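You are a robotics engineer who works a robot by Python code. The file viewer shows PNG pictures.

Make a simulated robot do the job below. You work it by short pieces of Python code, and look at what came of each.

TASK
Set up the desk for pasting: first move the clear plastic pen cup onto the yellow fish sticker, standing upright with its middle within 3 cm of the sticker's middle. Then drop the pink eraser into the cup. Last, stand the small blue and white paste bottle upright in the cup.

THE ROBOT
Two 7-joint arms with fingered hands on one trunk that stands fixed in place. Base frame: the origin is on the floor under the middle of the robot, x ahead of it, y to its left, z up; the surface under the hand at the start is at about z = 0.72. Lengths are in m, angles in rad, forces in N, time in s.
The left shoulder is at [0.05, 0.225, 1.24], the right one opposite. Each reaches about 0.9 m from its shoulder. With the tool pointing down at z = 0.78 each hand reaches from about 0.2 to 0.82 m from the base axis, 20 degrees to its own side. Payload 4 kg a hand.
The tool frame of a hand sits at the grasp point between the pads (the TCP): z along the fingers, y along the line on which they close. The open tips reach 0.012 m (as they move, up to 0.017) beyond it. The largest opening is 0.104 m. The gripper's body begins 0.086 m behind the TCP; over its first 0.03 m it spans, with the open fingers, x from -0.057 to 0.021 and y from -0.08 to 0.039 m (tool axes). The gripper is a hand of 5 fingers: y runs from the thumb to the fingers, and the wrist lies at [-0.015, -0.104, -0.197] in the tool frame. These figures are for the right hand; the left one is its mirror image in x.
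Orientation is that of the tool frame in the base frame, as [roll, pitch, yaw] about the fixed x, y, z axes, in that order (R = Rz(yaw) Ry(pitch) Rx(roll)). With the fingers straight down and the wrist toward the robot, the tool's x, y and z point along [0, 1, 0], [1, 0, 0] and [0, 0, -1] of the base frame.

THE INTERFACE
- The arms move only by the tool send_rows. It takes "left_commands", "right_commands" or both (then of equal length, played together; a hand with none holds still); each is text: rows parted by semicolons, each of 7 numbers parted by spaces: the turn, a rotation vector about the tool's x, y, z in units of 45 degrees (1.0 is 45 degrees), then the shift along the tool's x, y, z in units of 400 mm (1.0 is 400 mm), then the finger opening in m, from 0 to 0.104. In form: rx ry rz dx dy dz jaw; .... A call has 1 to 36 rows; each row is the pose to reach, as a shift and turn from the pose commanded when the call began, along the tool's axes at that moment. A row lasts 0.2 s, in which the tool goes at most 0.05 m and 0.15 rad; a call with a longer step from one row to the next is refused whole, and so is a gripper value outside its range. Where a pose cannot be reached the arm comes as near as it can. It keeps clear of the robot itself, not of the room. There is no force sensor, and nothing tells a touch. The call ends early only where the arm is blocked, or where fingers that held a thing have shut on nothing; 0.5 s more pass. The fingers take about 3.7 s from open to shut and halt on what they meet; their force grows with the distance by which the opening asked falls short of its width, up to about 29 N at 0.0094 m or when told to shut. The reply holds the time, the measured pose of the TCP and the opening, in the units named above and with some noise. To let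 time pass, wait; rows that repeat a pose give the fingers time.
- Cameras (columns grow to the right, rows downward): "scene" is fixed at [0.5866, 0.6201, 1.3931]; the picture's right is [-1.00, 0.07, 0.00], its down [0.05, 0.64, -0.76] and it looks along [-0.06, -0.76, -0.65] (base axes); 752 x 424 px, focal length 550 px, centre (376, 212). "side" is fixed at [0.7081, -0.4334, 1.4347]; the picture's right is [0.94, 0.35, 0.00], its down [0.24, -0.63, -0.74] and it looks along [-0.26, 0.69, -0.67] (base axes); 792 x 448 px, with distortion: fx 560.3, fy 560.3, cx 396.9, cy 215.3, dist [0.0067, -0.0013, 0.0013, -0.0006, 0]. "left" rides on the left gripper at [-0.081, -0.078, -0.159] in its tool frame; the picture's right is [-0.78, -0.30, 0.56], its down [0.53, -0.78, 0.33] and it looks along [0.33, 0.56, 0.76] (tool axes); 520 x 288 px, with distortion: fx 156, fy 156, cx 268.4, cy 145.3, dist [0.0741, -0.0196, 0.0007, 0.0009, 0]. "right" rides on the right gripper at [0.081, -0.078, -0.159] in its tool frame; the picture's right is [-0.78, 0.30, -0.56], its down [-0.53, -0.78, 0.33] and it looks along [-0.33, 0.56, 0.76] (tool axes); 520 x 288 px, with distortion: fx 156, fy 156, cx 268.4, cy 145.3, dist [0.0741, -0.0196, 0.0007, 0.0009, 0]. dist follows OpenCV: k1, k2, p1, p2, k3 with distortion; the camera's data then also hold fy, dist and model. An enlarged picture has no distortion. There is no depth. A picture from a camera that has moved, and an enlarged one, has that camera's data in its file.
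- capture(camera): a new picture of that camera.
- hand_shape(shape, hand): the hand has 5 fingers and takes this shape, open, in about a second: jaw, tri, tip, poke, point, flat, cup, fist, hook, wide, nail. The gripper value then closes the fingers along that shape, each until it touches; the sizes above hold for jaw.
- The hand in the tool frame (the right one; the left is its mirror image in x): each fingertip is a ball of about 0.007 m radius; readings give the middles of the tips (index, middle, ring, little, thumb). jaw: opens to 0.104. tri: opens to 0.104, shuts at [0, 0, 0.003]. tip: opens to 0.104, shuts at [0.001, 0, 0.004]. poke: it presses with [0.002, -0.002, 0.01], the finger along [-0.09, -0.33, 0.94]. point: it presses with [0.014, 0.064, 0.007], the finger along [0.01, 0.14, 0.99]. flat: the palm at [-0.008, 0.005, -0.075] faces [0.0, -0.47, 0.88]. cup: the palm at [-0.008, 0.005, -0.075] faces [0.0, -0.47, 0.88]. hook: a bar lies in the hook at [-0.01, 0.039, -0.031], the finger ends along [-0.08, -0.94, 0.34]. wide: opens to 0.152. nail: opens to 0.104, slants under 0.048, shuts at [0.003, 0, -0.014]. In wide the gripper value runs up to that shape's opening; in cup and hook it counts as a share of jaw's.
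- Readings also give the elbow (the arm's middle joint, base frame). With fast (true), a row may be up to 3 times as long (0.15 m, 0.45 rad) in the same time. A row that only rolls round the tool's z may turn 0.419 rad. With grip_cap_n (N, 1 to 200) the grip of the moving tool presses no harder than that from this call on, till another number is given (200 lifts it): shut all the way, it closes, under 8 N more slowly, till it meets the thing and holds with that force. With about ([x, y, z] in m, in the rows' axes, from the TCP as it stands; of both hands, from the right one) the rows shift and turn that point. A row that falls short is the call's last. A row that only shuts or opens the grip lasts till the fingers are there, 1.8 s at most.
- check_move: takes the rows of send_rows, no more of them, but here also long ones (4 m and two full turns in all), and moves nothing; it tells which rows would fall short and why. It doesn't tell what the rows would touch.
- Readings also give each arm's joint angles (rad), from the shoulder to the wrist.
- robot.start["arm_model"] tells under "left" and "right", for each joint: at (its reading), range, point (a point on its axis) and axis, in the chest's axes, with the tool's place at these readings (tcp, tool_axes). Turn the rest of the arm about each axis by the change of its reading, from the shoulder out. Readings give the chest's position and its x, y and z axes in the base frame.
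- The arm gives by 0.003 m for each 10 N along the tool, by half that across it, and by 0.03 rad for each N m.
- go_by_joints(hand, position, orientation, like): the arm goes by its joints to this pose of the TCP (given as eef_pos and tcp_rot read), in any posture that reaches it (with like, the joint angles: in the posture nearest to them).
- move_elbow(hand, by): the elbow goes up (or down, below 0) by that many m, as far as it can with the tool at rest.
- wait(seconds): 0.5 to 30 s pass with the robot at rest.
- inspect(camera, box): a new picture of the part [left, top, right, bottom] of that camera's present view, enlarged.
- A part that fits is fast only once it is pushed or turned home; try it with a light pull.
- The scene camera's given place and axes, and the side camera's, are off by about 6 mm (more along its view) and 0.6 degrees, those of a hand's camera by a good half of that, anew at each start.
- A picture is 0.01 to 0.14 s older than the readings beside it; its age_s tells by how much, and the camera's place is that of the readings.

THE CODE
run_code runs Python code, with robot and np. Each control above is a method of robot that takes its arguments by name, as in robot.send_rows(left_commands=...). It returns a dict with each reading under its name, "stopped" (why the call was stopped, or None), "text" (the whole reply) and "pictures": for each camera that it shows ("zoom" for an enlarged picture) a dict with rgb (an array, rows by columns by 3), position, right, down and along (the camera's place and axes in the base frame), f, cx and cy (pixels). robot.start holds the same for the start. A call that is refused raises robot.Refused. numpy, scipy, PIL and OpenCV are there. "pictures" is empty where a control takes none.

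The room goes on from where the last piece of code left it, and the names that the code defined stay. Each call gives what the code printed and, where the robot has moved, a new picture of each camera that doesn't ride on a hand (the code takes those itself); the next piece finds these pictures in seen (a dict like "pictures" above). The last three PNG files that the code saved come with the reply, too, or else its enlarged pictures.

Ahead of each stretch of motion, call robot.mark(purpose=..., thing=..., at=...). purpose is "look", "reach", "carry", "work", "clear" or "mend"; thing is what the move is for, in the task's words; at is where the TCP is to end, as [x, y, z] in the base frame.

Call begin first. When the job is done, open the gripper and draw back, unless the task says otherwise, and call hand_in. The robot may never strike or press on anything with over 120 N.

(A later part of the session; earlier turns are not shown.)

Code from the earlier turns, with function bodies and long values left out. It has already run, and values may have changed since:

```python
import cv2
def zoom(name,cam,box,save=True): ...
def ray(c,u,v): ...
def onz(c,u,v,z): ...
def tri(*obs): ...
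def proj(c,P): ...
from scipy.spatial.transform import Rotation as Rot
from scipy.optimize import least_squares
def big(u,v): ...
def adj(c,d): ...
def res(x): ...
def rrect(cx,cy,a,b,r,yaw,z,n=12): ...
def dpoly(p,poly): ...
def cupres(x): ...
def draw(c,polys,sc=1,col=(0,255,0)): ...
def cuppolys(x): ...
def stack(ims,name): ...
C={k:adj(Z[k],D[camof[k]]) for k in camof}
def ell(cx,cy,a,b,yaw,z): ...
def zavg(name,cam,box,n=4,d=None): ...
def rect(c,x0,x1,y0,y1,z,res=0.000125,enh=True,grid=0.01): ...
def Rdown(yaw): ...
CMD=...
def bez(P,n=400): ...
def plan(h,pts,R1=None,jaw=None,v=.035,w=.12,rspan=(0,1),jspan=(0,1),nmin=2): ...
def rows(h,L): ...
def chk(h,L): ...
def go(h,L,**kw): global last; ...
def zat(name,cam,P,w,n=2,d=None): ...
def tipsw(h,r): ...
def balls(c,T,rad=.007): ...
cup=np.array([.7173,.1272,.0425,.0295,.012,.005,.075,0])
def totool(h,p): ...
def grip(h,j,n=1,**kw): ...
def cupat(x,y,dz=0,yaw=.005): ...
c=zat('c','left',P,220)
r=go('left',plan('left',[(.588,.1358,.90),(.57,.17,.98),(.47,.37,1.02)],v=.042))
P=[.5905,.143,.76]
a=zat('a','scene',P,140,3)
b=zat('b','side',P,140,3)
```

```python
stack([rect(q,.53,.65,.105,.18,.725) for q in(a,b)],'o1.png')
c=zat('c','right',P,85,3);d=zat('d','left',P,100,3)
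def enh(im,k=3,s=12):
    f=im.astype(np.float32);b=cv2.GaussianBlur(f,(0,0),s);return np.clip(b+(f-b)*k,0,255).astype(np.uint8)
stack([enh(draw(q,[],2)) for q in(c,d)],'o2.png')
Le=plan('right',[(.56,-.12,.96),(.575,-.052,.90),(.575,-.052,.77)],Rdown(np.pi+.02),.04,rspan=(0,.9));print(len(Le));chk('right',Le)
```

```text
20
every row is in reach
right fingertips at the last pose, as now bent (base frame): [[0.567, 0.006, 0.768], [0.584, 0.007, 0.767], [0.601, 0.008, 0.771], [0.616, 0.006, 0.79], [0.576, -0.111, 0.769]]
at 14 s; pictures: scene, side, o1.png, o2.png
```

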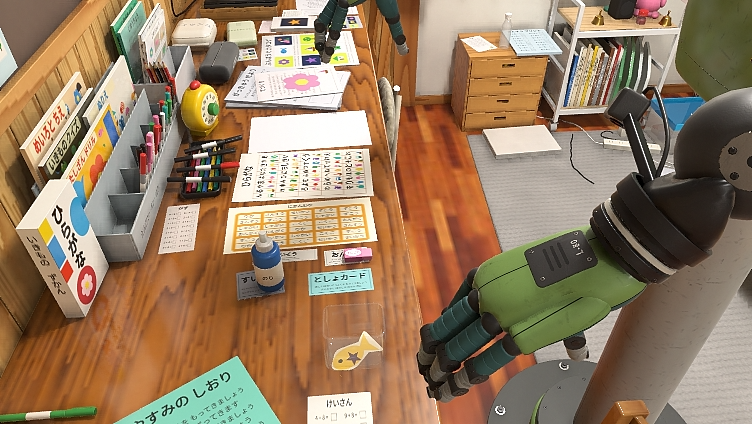

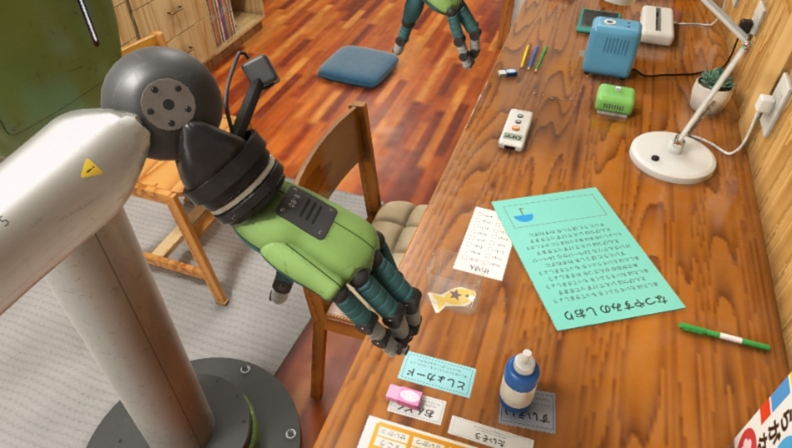

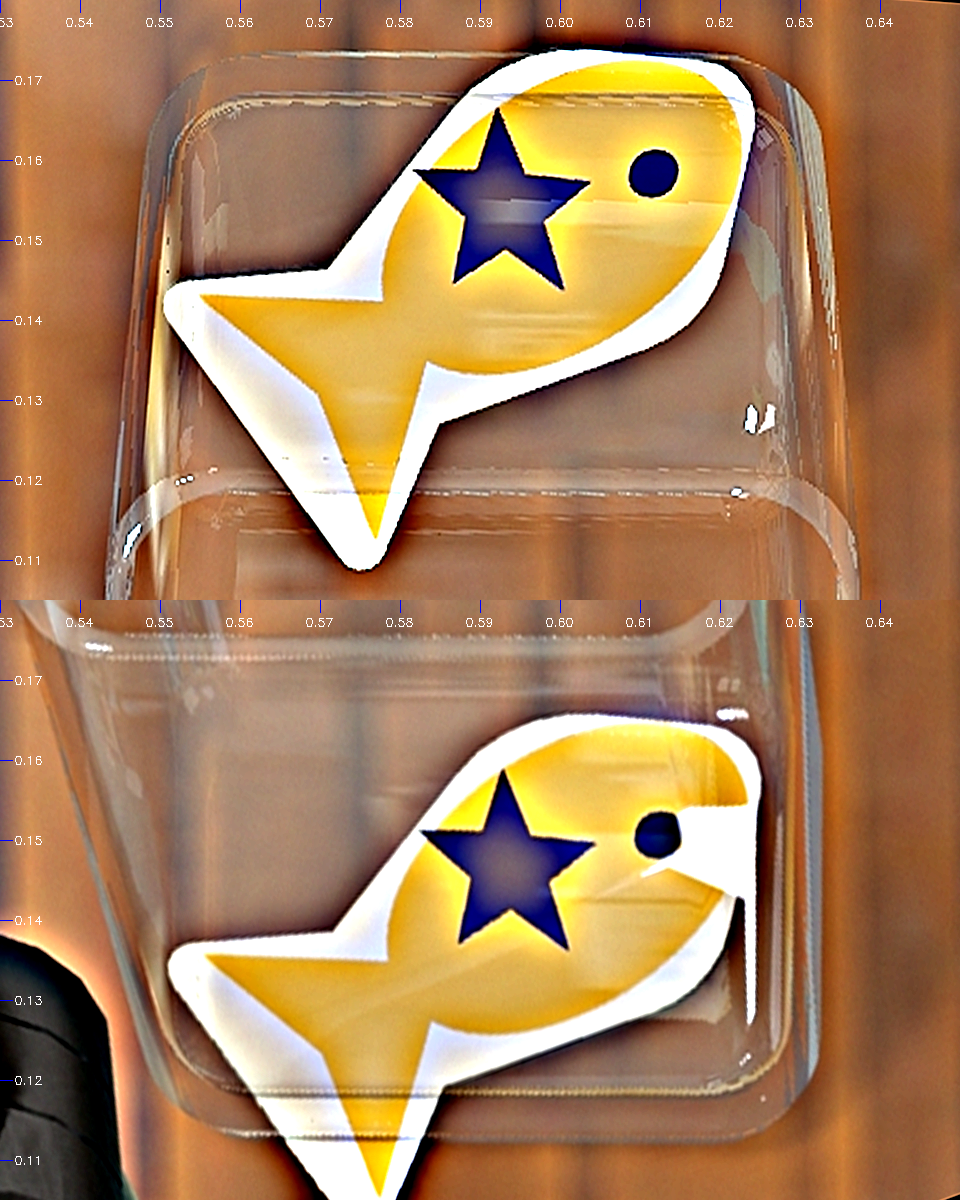

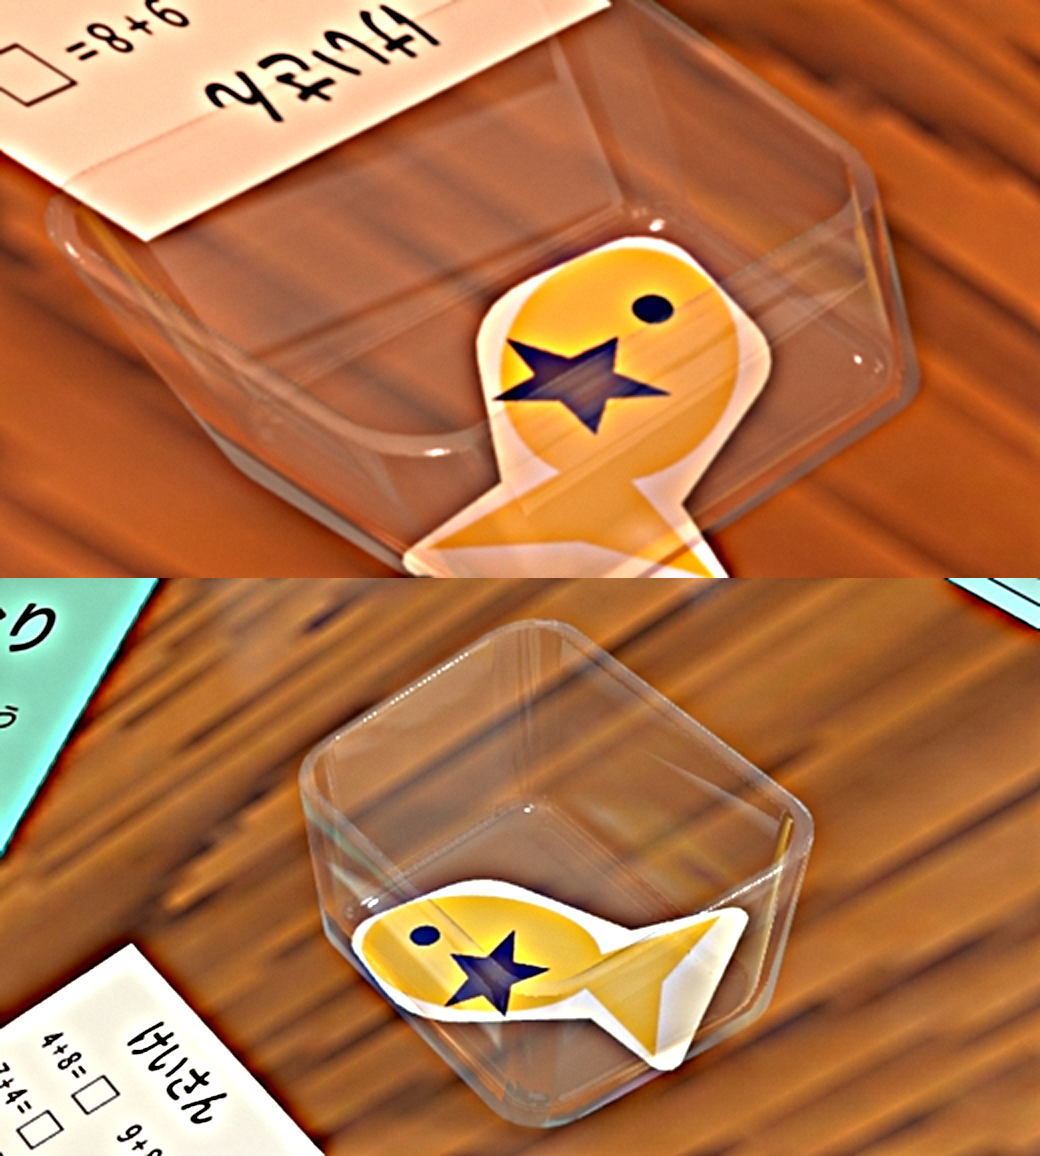

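```python
robot.mark(purpose='reach',thing='pink eraser',at=[.5753,-.0523,.733])
r=robot.hand_shape(shape='tri',hand='right');print(r['right_fingertips'],r['right_width'])
Le=plan('right',[(.56,-.12,.96),(.5753,-.0523,.90),(.5753,-.0523,.757)],Rdown(np.pi+.02),.04,rspan=(0,.94),jspan=(0,.85),w=.135)
r=go('right',Le)
T=tipsw('right',r);print(T)
def box(c,R,s):
    q=lambda z:np.array([[-1,-1,z],[1,-1,z],[1,1,z],[-1,1,z],[-1,-1,z]])*np.array(s)/2
    return [R.apply(q(z))+c for z in(-1,1)]
E=box(np.array([.5768,-.0523,.726]),Rot.from_euler('z',.02),(.047,.0215,.0113))
P=[.5768,-.0523,.745]
a=zat('a','scene',P,125);b=zat('b','side',P,150);c=zat('c','right',P,130);d=zat('d','left',P,90)
stack([draw(q,E+balls(q,T)) for q in(a,b)],'o1.png');stack([draw(q,E+balls(q,T),2) for q in (c,d)],'o2.png')
```

```text
[[0.0095, 0.0582, 0.0032], [-0.009, 0.0596, 0.0043], [-0.0256, -0.0072, -0.0522], [-0.0369, -0.0088, -0.0575], [0.0001, -0.059, 0.0016]] 0.1021
17 rows; stopped None t 18.7 cmd [ 0.5753 -0.0523  0.757 ] pos [0.5743, -0.0529, 0.7595] rot [3.138, 0.0, -3.121] w 0.0386
 tips [[0.0085, 0.0275, 0.0039], [-0.0092, 0.027, 0.0043], [-0.0254, -0.0074, -0.0553], [-0.0362, -0.0075, -0.0619], [-0.0004, -0.0282, 0.0023]]
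[[ 0.5663 -0.025   0.7531]
 [ 0.584  -0.0251  0.7527]
 [ 0.6008 -0.0592  0.8123]
 [ 0.6116 -0.0591  0.8189]
 [ 0.5763 -0.0805  0.7547]]
at 19 s; pictures: scene, side, o1.png, o2.png
```

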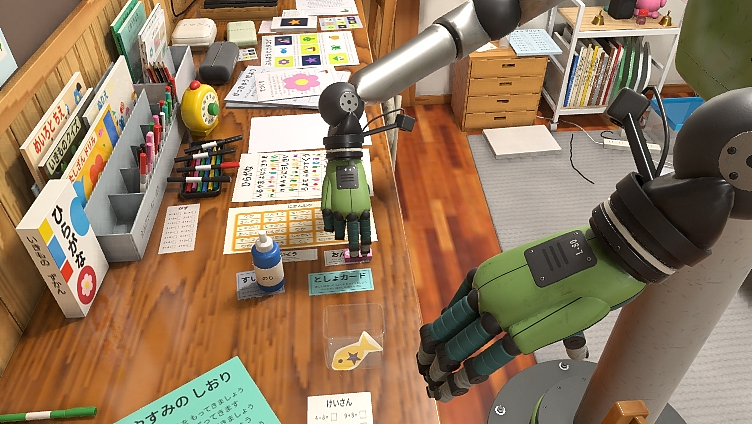

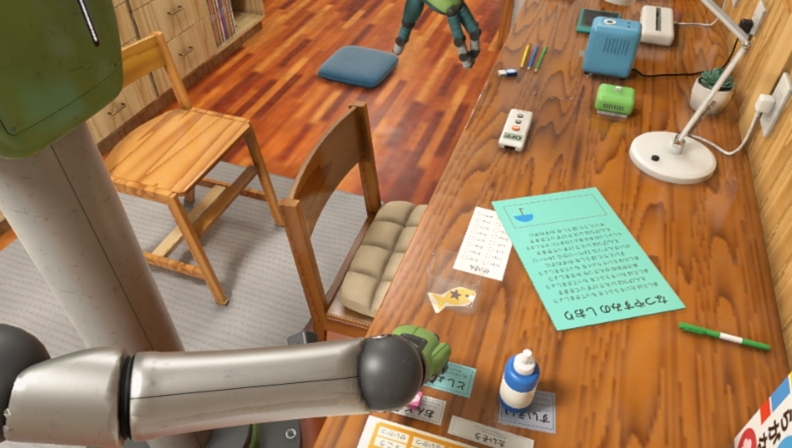

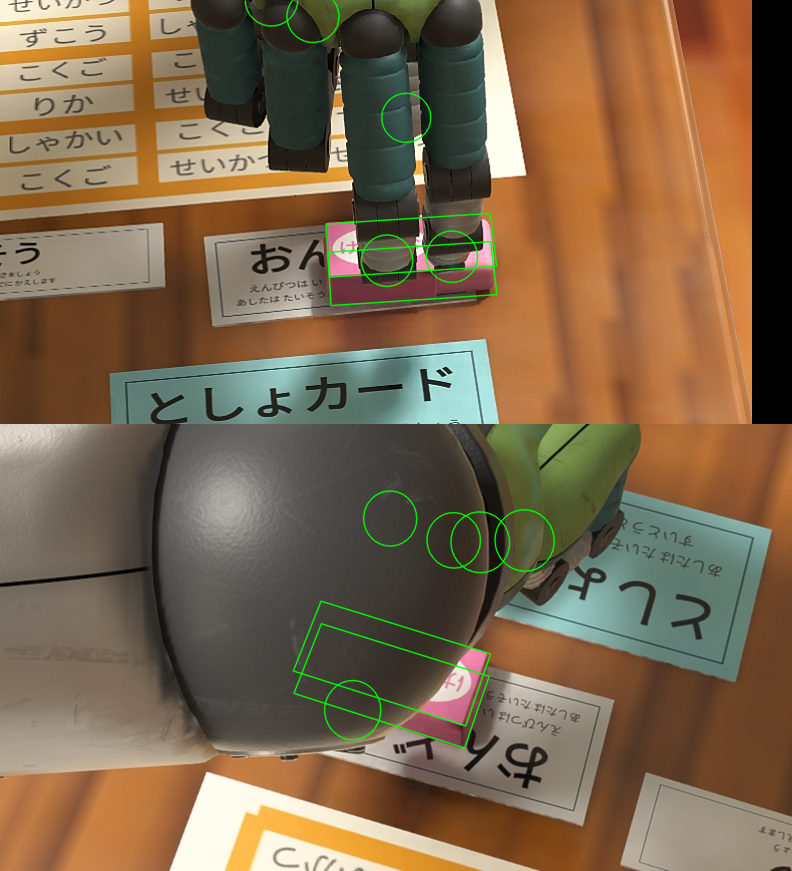

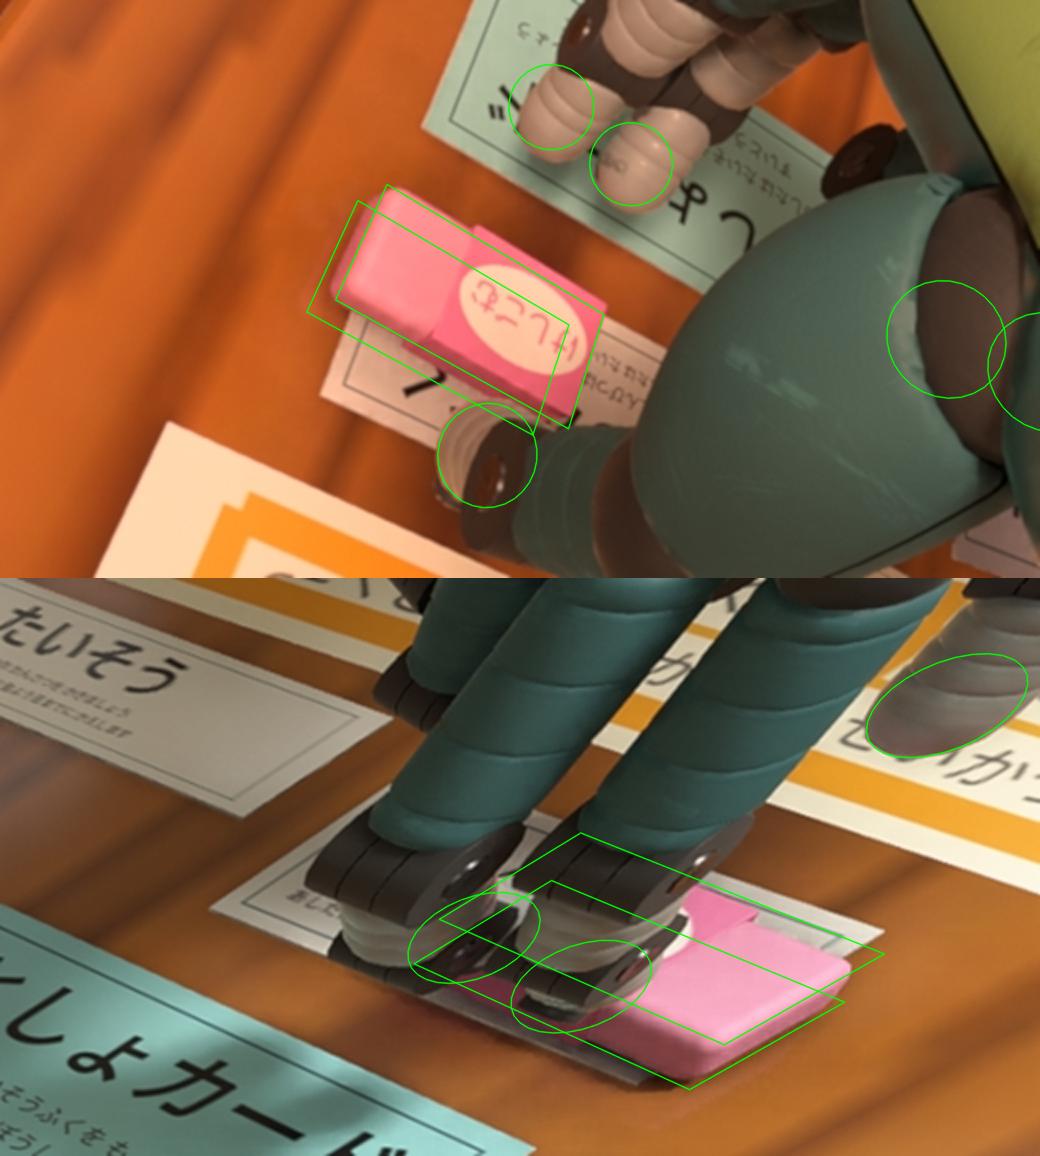

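```python
def camfit(c,ref,box,z=.7202,res=.0004,mask=None,show=None):
    # align a hand-camera picture to a fixed-camera picture by desk-plane patches
    x0,x1,y0,y1=box;d=np.zeros(6)
    g=lambda im:cv2.GaussianBlur(cv2.cvtColor(im,cv2.COLOR_RGB2GRAY).astype(np.float32),(0,0),1.2)
    A=g(rect(ref,x0,x1,y0,y1,z,res,False,9))
    for it in range(2):
        c2=adj(c,d);B=g(rect(c2,x0,x1,y0,y1,z,res,False,9));W=[];U=[];h=24;m=18
        for v in range(h+m,A.shape[0]-h-m,20):
            for u in range(h+m,A.shape[1]-h-m,20):
                t=A[v-h:v+h,u-h:u+h];S=B[v-h-m:v+h+m,u-h-m:u+h+m]
                if t.min()<5 or S.min()<5: continue
                gy,gx=np.gradient(t);ev=np.linalg.eigvalsh([[np.mean(gx*gx),np.mean(gx*gy)],[np.mean(gx*gy),np.mean(gy*gy)]])
                if ev[0]<8: continue
                R=cv2.matchTemplate(S,t,cv2.TM_CCOEFF_NORMED);_,mx,_,(i,j)=cv2.minMaxLoc(R)
                if mx<.9 or not(0<i<2*m and 0<j<2*m): continue
                di=.5*(R[j,i-1]-R[j,i+1])/(R[j,i-1]-2*mx+R[j,i+1]);dj=.5*(R[j-1,i]-R[j+1,i])/(R[j-1,i]-2*mx+R[j+1,i])
                W.append([x0+u*res,y1-v*res,z]);U.append(proj(c2,[x0+(u+i+di-m)*res,y1-(v+j+dj-m)*res,z])[0])
        W=np.array(W);U=np.array(U)
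        s=least_squares(lambda d:np.r_[(proj(adj(c,d),W)-U).ravel()/.5,d/([.004]*3+[.01]*3)],d,loss='cauchy');d=s.x
    print('camfit',len(W),d,np.median(np.abs(s.fun[:-6]))*.5);return d
w=zat('w','right',[.60,-.04,.72],260,2)
dR=camfit(w,C['z1'],(.51,.70,-.17,.06))
wf=adj(w,dR);print('cam pos',wf['position'],'nominal from cmd',CMD['right'][0]+CMD['right'][1].apply([.081,-.078,-.159]))
def samepose(c,ref):
    c=dict(c)
    for k in('position','right','down','along'):c[k]=ref[k]
    return c
cf=samepose(c,wf)
wl=zat('wl','left',[.62,.05,.72],150,2);dL=camfit(wl,C['z1'],(.51,.85,-.17,.22));wlf=adj(wl,dL);df=samepose(d,wlf)
print('middle',tri((cf,634/2,172/2),(a,387,260)),'index',tri((cf,557/2,123/2),(a,452,256)),'thumb',tri((cf,483/2,457/2),(df,940/2,(712-578)/2)))
stack([draw(q,E+balls(q,T),2) for q in (cf,df)],'o2.png')
```

```text
camfit 59 [-0.0013 -0.0023  0.0022 -0.0079 -0.0063  0.007 ] 0.09167836859164069
cam pos [ 0.4939 -0.1346  0.9188] nominal from cmd [ 0.4959 -0.1319  0.916 ]
camfit 61 [-0.0001 -0.0002 -0.0002 -0.0024  0.0003  0.001 ] 0.06569137640471467
middle (array([ 0.5849, -0.0269,  0.7515]), [0.0011, 0.0011]) index (array([ 0.5675, -0.0275,  0.7513]), [0.0016, 0.0016]) thumb (array([ 0.5772, -0.0828,  0.7527]), [0.0002, 0.0002])
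at 19 s; pictures: o2.png
```

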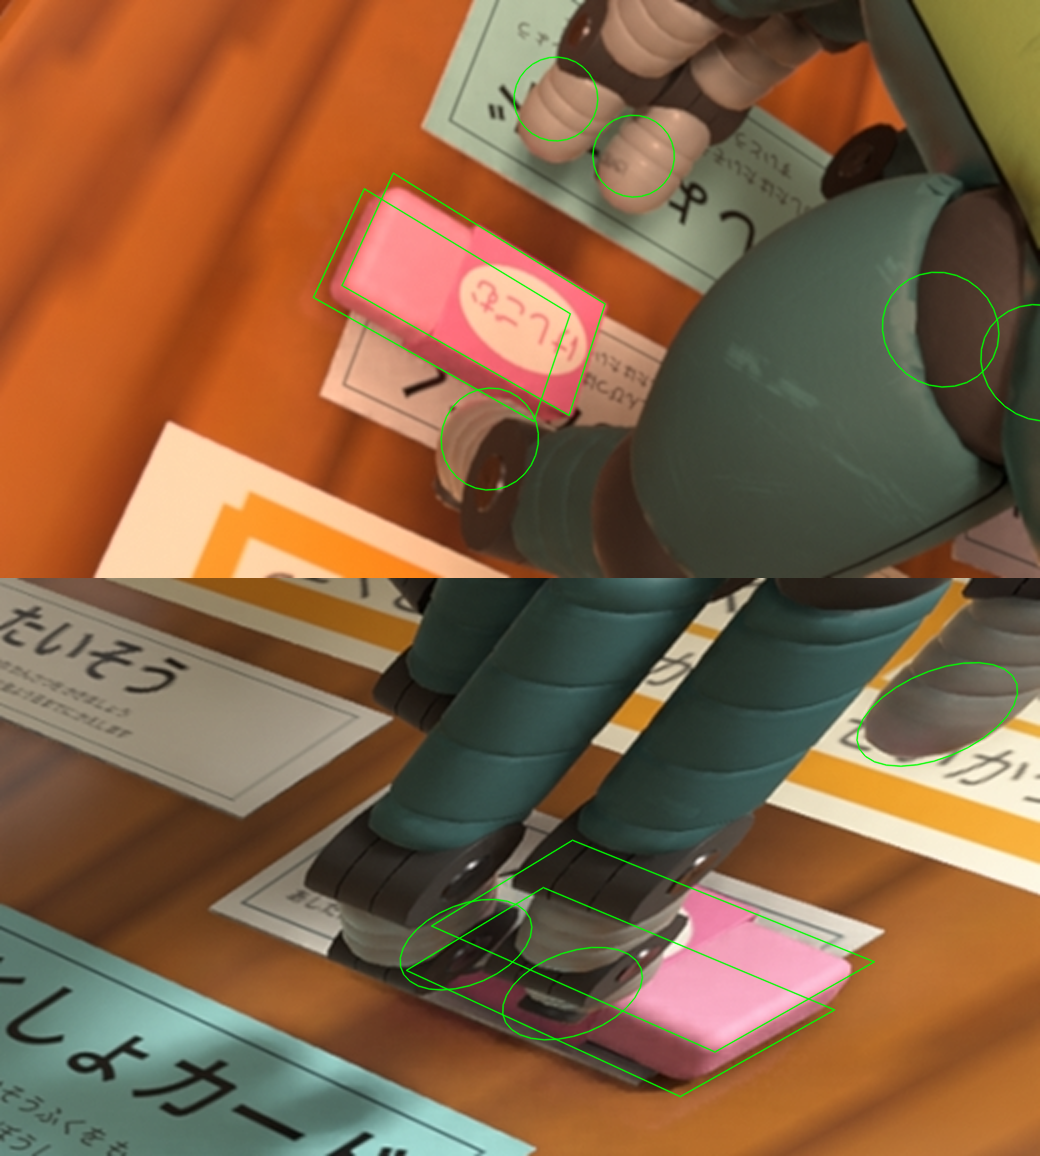

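```python
robot.mark(purpose='reach',thing='pink eraser',at=[.5757,-.0502,.7318])
tl=Rot.from_rotvec([-.04,0,0])
r=go('right',plan('right',[(.5757,-.0502,.748),(.5757,-.0502,.7318)],Rdown(np.pi+.02)*tl,v=.009))
r=grip('right',.012,grip_cap_n=8)
T=tipsw('right',r);print(T)
P=[.5768,-.0523,.735]
a=zat('a','scene',P,125);c=zat('c','right',P,110)
stack([draw(a,E)],'o1.png');stack([draw(c,[],2)],'o2.png')
```

```text
4 rows; stopped None t 19.9 cmd [ 0.5757 -0.0502  0.7318] pos [0.5755, -0.0479, 0.7335] rot [3.1, 0.003, -3.12] w 0.0393
 tips [[0.0085, 0.0275, 0.0039], [-0.0092, 0.027, 0.0043], [-0.0254, -0.0074, -0.0553], [-0.0362, -0.0075, -0.0619], [-0.0004, -0.0282, 0.0023]]
1 rows; stopped None t 21.0 cmd [ 0.5757 -0.0502  0.7318] pos [0.5754, -0.048, 0.7333] rot [3.101, 0.002, -3.121] w 0.0205
 tips [[0.0079, 0.0165, 0.004], [-0.0092, 0.0163, 0.0038], [-0.0241, -0.0075, -0.0595], [-0.036, -0.0074, -0.066], [0.0002, -0.0171, 0.0023]]
[[ 0.5675 -0.0337  0.7285]
 [ 0.5846 -0.0336  0.7287]
 [ 0.6    -0.0596  0.791 ]
 [ 0.6119 -0.0595  0.7975]
 [ 0.5758 -0.0672  0.7288]]
at 21 s; pictures: scene, side, o1.png, o2.png
```

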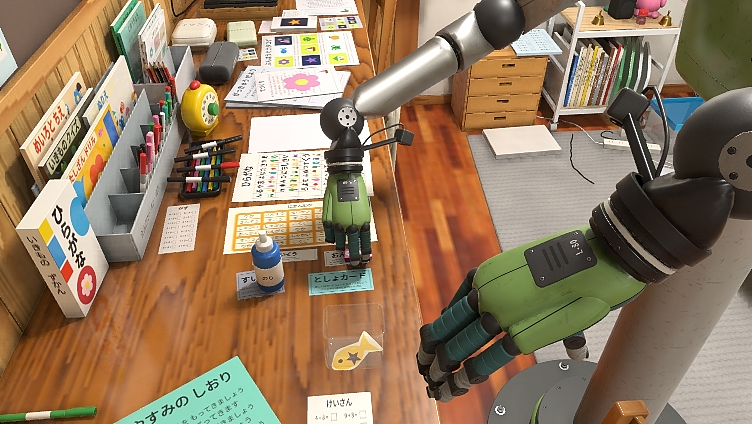

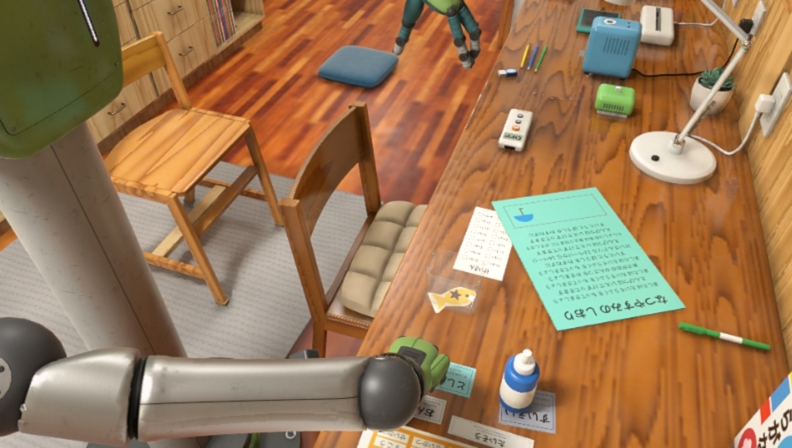

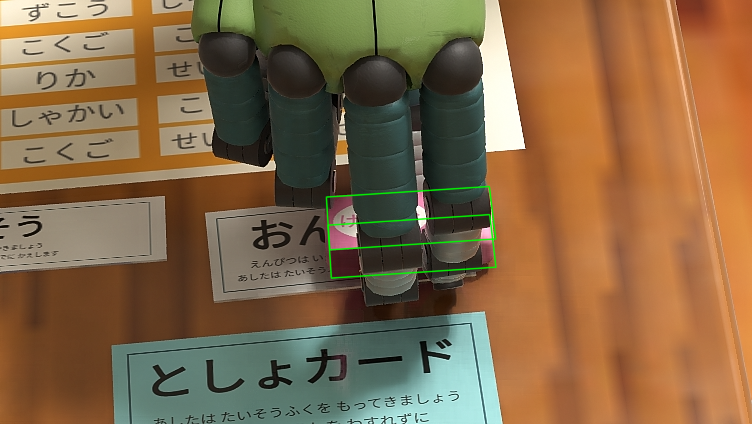

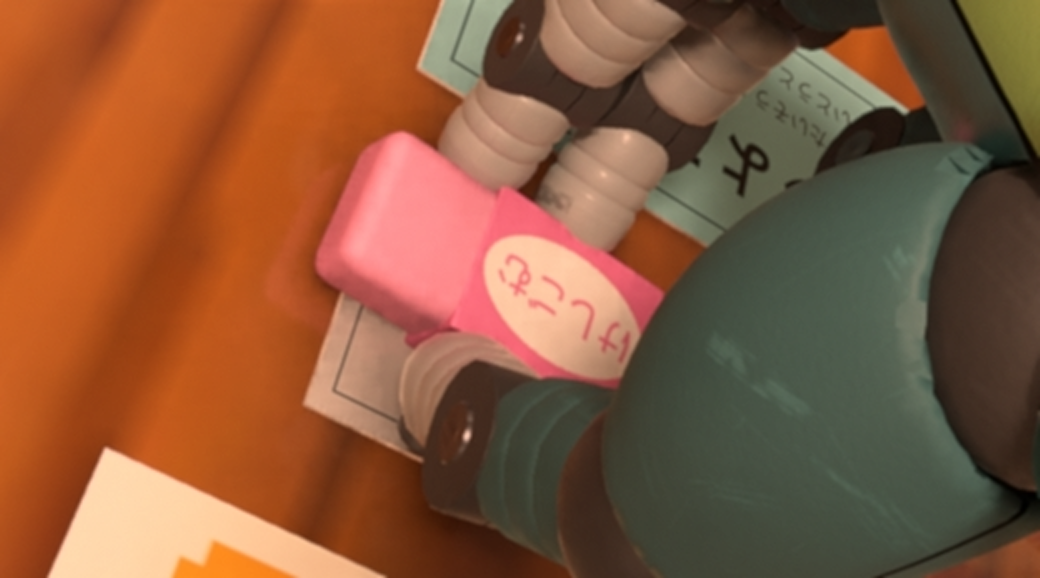

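```python
robot.mark(purpose='carry',thing='pink eraser',at=[.569,.1443,.807])
L=plan('right',[(.5757,-.0502,.83),(.573,-.02,.86),(.569,.13,.875),(.569,.1443,.820)],Rdown(np.pi/2-.004)*tl,rspan=(.05,.97),w=.135,v=.03)
print(np.array([l[0] for l in L]))
r=go('right',L)
CX,CY=.5905,.1433
def rim(): return [rrect(CX,CY,.0422,.0295,.012,-.004,.7942),rrect(CX,CY,.0395,.0271,.0098,-.004,.7942)]
P=[.575,CY,.80]
a=zat('a','scene',P,125);b=zat('b','side',P,132);c=zat('c','right',P,150);d=zat('d','left',P,87)
E=box(np.array([.5675,CY,.814]),Rot.from_euler('z',-np.pi/2),(.047,.0215,.0113))
stack([draw(q,E+rim()) for q in(a,b)],'o1.png');stack([draw(q,E+rim(),2) for q in (c,d)],'o2.png')
```

```text
[[ 0.5757 -0.0502  0.7344]
 [ 0.5757 -0.0501  0.7413]
 [ 0.5757 -0.0496  0.7523]
 [ 0.5755 -0.0481  0.7672]
 [ 0.5753 -0.0442  0.7854]
 [ 0.5748 -0.0356  0.8056]
 [ 0.5742 -0.0221  0.8229]
 [ 0.5735 -0.0044  0.8359]
 [ 0.5727  0.0157  0.8449]
 [ 0.5719  0.0369  0.8504]
 [ 0.5712  0.0588  0.8531]
 [ 0.5706  0.0808  0.8531]
 [ 0.5699  0.1025  0.8501]
 [ 0.5695  0.1203  0.8444]
 [ 0.5692  0.133   0.8368]
 [ 0.569   0.1404  0.8287]
 [ 0.569   0.1435  0.8225]
 [ 0.569   0.1443  0.82  ]]
18 rows; stopped None t 25.0 cmd [0.569  0.1443 0.82  ] pos [0.5683, 0.1431, 0.8192] rot [3.103, -0.006, 1.569] w 0.0193
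 tips [[0.0079, 0.0165, 0.004], [-0.0092, 0.0163, 0.0038], [-0.0248, -0.0038, -0.0663], [-0.0372, -0.0058, -0.0707], [0.0002, -0.0171, 0.0023]]
at 25 s; pictures: scene, side, o1.png, o2.png
```

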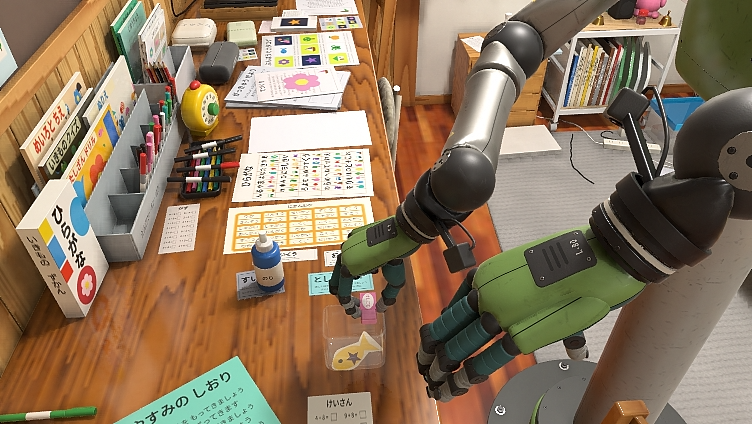

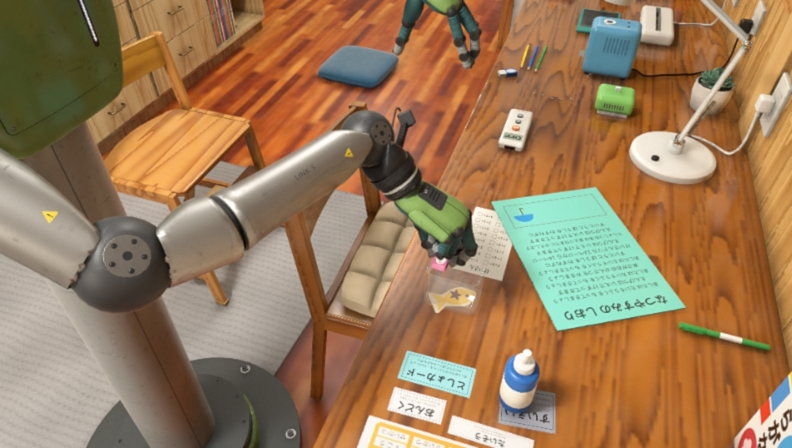

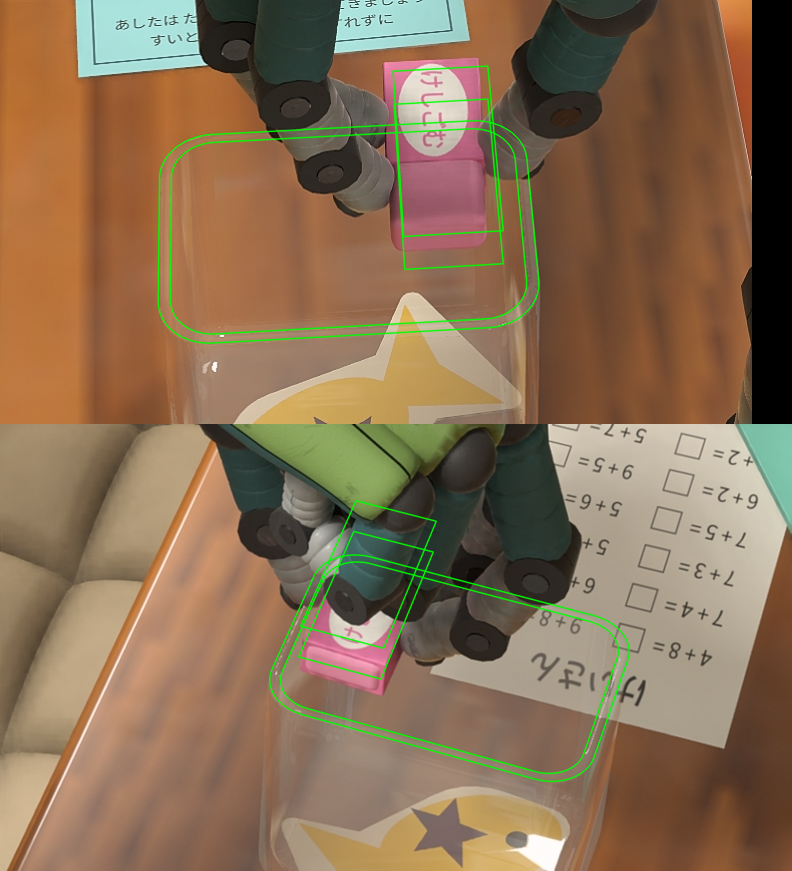

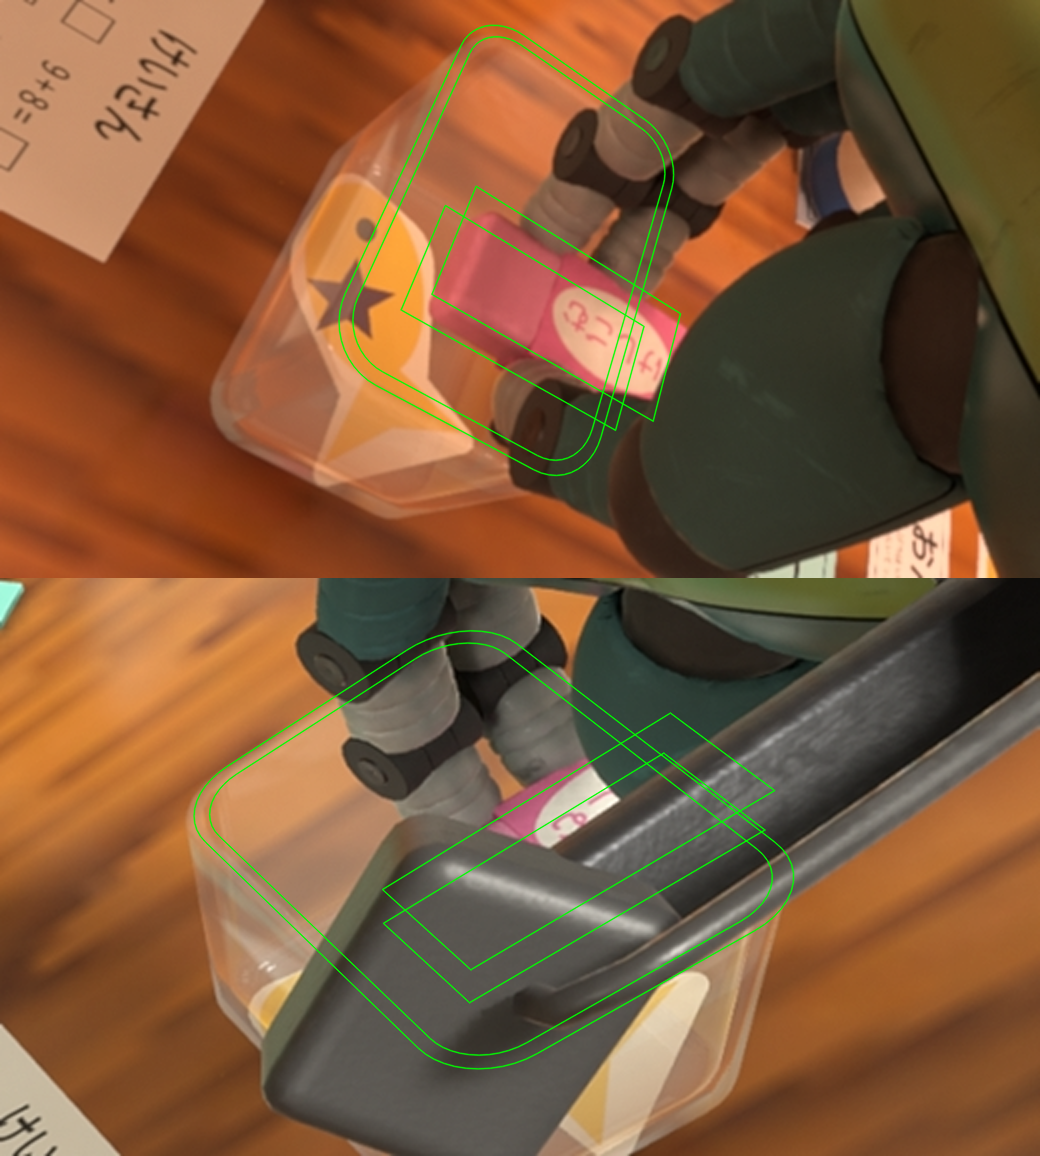

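```python
def crop(c,x0,y0,w,h,s):
    q=dict(c);q['rgb']=cv2.resize(np.ascontiguousarray(c['rgb'][y0:y0+h,x0:x0+w]),None,fx=s,fy=s,interpolation=cv2.INTER_CUBIC)
    q['f']=c['f']*s;q['cx']=(c['cx']-x0+.5)*s-.5;q['cy']=(c['cy']-y0+.5)*s-.5;return q
hl,hw,hh=.01475,.0108,.00565
eo=[(a,(hl,hw,hh),(384,62)),(a,(hl,-hw,hh),(478,58)),(a,(-hl,hw,hh),(390,163)),(a,(-hl,-hw,hh),(485,159)),
(b,(hl,-hw,hh),(303,640-424)),(b,(hl,hw,hh),(386,662-424)),(b,(hl,-hw,-hh),(301,672-424)),(b,(hl,hw,-hh),(384,695-424))]
def ER(x): return Rot.from_rotvec(x[3:])*Rot.from_euler('z',-np.pi/2)
s=least_squares(lambda x:np.concatenate([proj(c_,ER(x).apply(p)+x[:3])[0]-uv for c_,p,uv in eo]),[.57,.132,.814,0,0,0],x_scale=[.01]*3+[1]*3);ex=s.x
ec=ex[:3]+ER(ex).apply([-.008,0,0]);print(ex,np.round(s.fun,1),'centre',ec)
EB=box(ex[:3],ER(ex),(2*hl,2*hw,2*hh))+box(ec,ER(ex),(.048,.0205,.0105))
A=crop(a,320,40,230,230,3);B=crop(b,240,100,230,200,3)
stack([np.hstack([A['rgb'],draw(A,EB)]),np.hstack([B['rgb'],draw(B,EB)])],'o1.png')
```

```text
[ 0.5696  0.1309  0.8128 -0.0065 -0.0122 -0.0083] [-0.6 -0.3  0.2 -0.2 -1.4  0.3  1.3  0.2 -0.4  0.6  0.   0.8  0.1 -0.3
 -0.2 -1.1] centre [0.5696 0.1389 0.8128]
at 25 s; pictures: o1.png
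```

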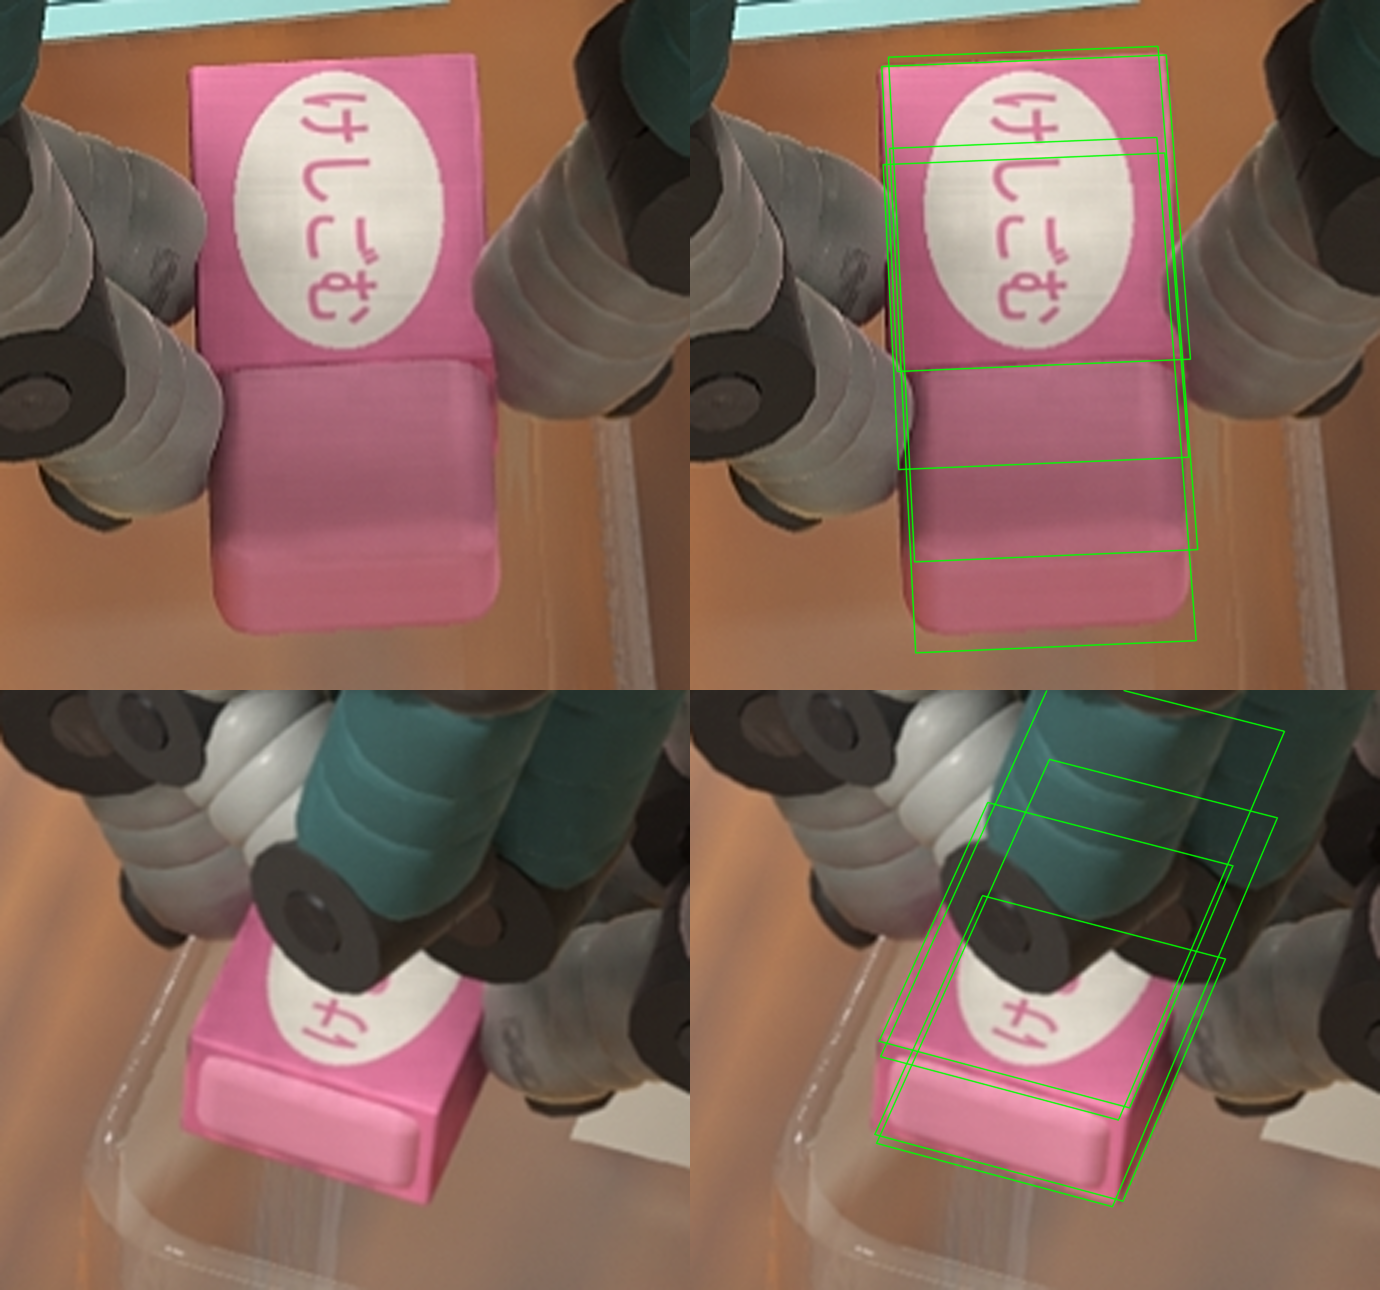

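```python
dl=np.array([-.002,.0046,-.0117]);tg=CMD['right'][0]+dl
robot.mark(purpose='carry',thing='pink eraser',at=tg.tolist())
r=go('right',plan('right',[tg+[0,0,.007],tg],v=.006))
a=zat('a','scene',P,125);b=zat('b','side',P,132);c=zat('c','right',P,150)
A=crop(a,330,90,230,260,3);B=crop(b,240,100,230,220,3)
EB2=[e+dl for e in EB[:2]]
stack([np.hstack([A['rgb'],draw(A,EB2+rim())]),np.hstack([B['rgb'],draw(B,EB2+rim())])],'o1.png');stack([draw(c,[],2)],'o2.png')
```

```text
3 rows; stopped None t 25.9 cmd [0.567  0.1489 0.8083] pos [0.5659, 0.1501, 0.8101] rot [3.103, -0.006, 1.569] w 0.0201
 tips [[0.0092, 0.015, 0.0028], [-0.0094, 0.0158, 0.0038], [-0.0249, -0.0047, -0.0657], [-0.0372, -0.0058, -0.0707], [0.0005, -0.0168, 0.003]]
at 26 s; pictures: scene, side, o1.png, o2.png
```

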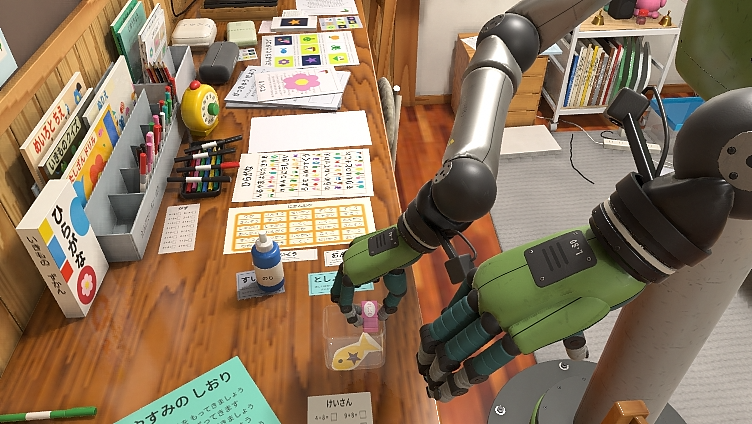

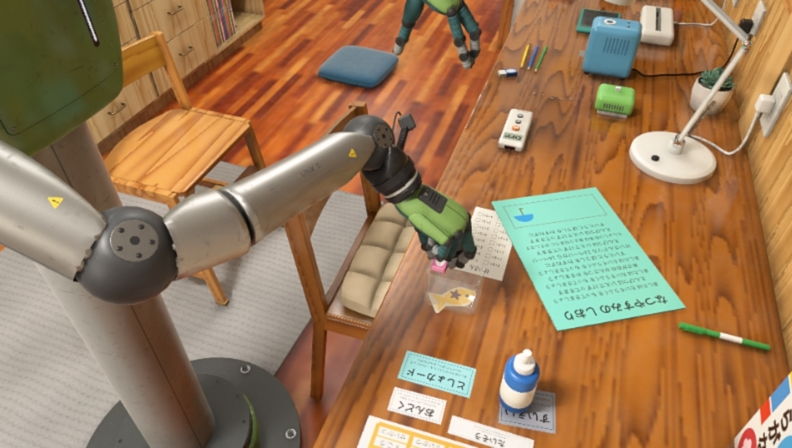

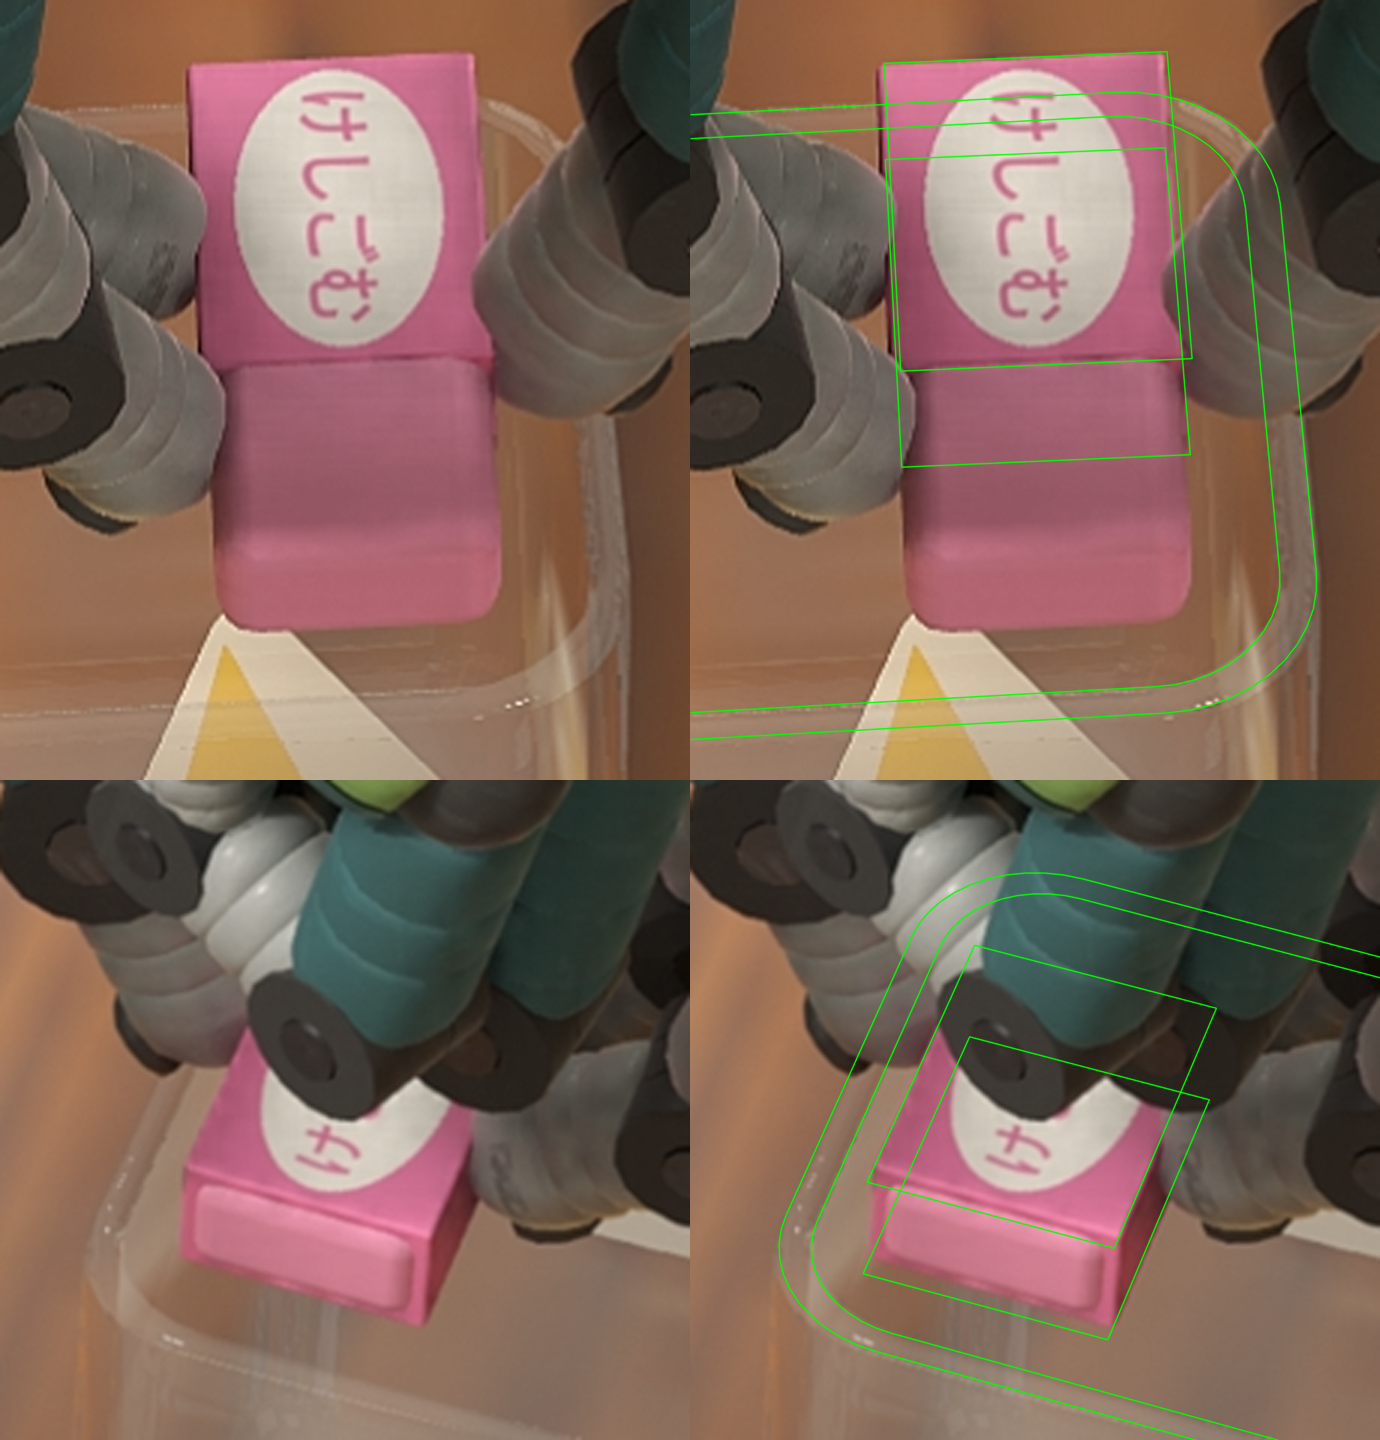

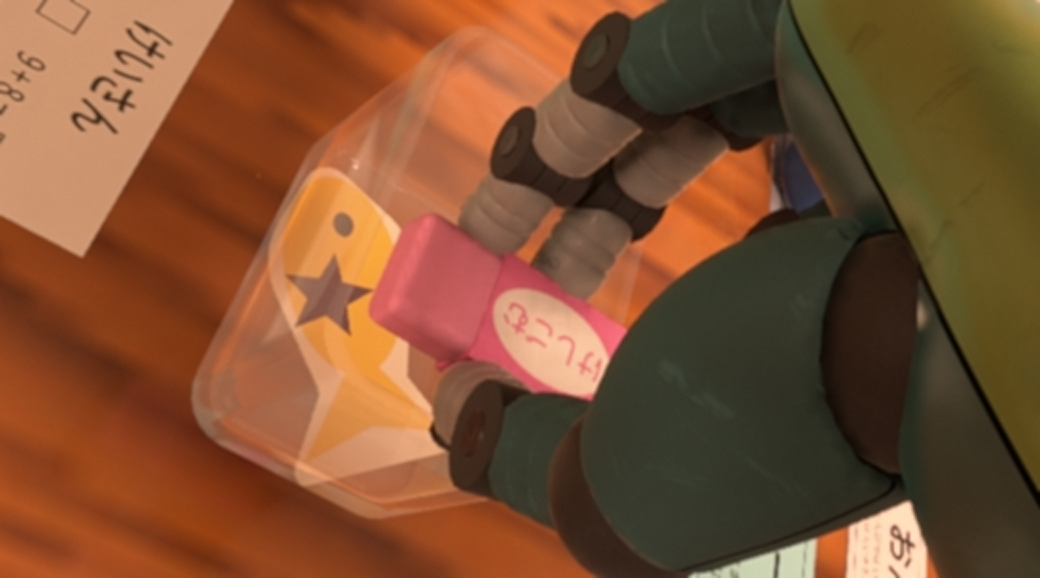

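```python
robot.mark(purpose='clear',thing='pink eraser',at=CMD['right'][0].tolist())
r=grip('right',.034)
P=[.585,CY,.76]
a=zat('a','scene',P,150);b=zat('b','side',P,150);c=zat('c','right',P,150)
stack([draw(q,rim()) for q in(a,b)],'o1.png');stack([draw(c,[],2)],'o2.png')
```

```text
1 rows; stopped None t 27.4 cmd [0.567  0.1489 0.8083] pos [0.5657, 0.1501, 0.8102] rot [3.103, -0.006, 1.571] w 0.035
 tips [[0.0096, 0.0241, 0.0032], [-0.007, 0.0244, 0.0049], [-0.0257, -0.0079, -0.0582], [-0.037, -0.0076, -0.0639], [0.0003, -0.0247, 0.0027]]
at 27 s; pictures: scene, side, o1.png, o2.png
```

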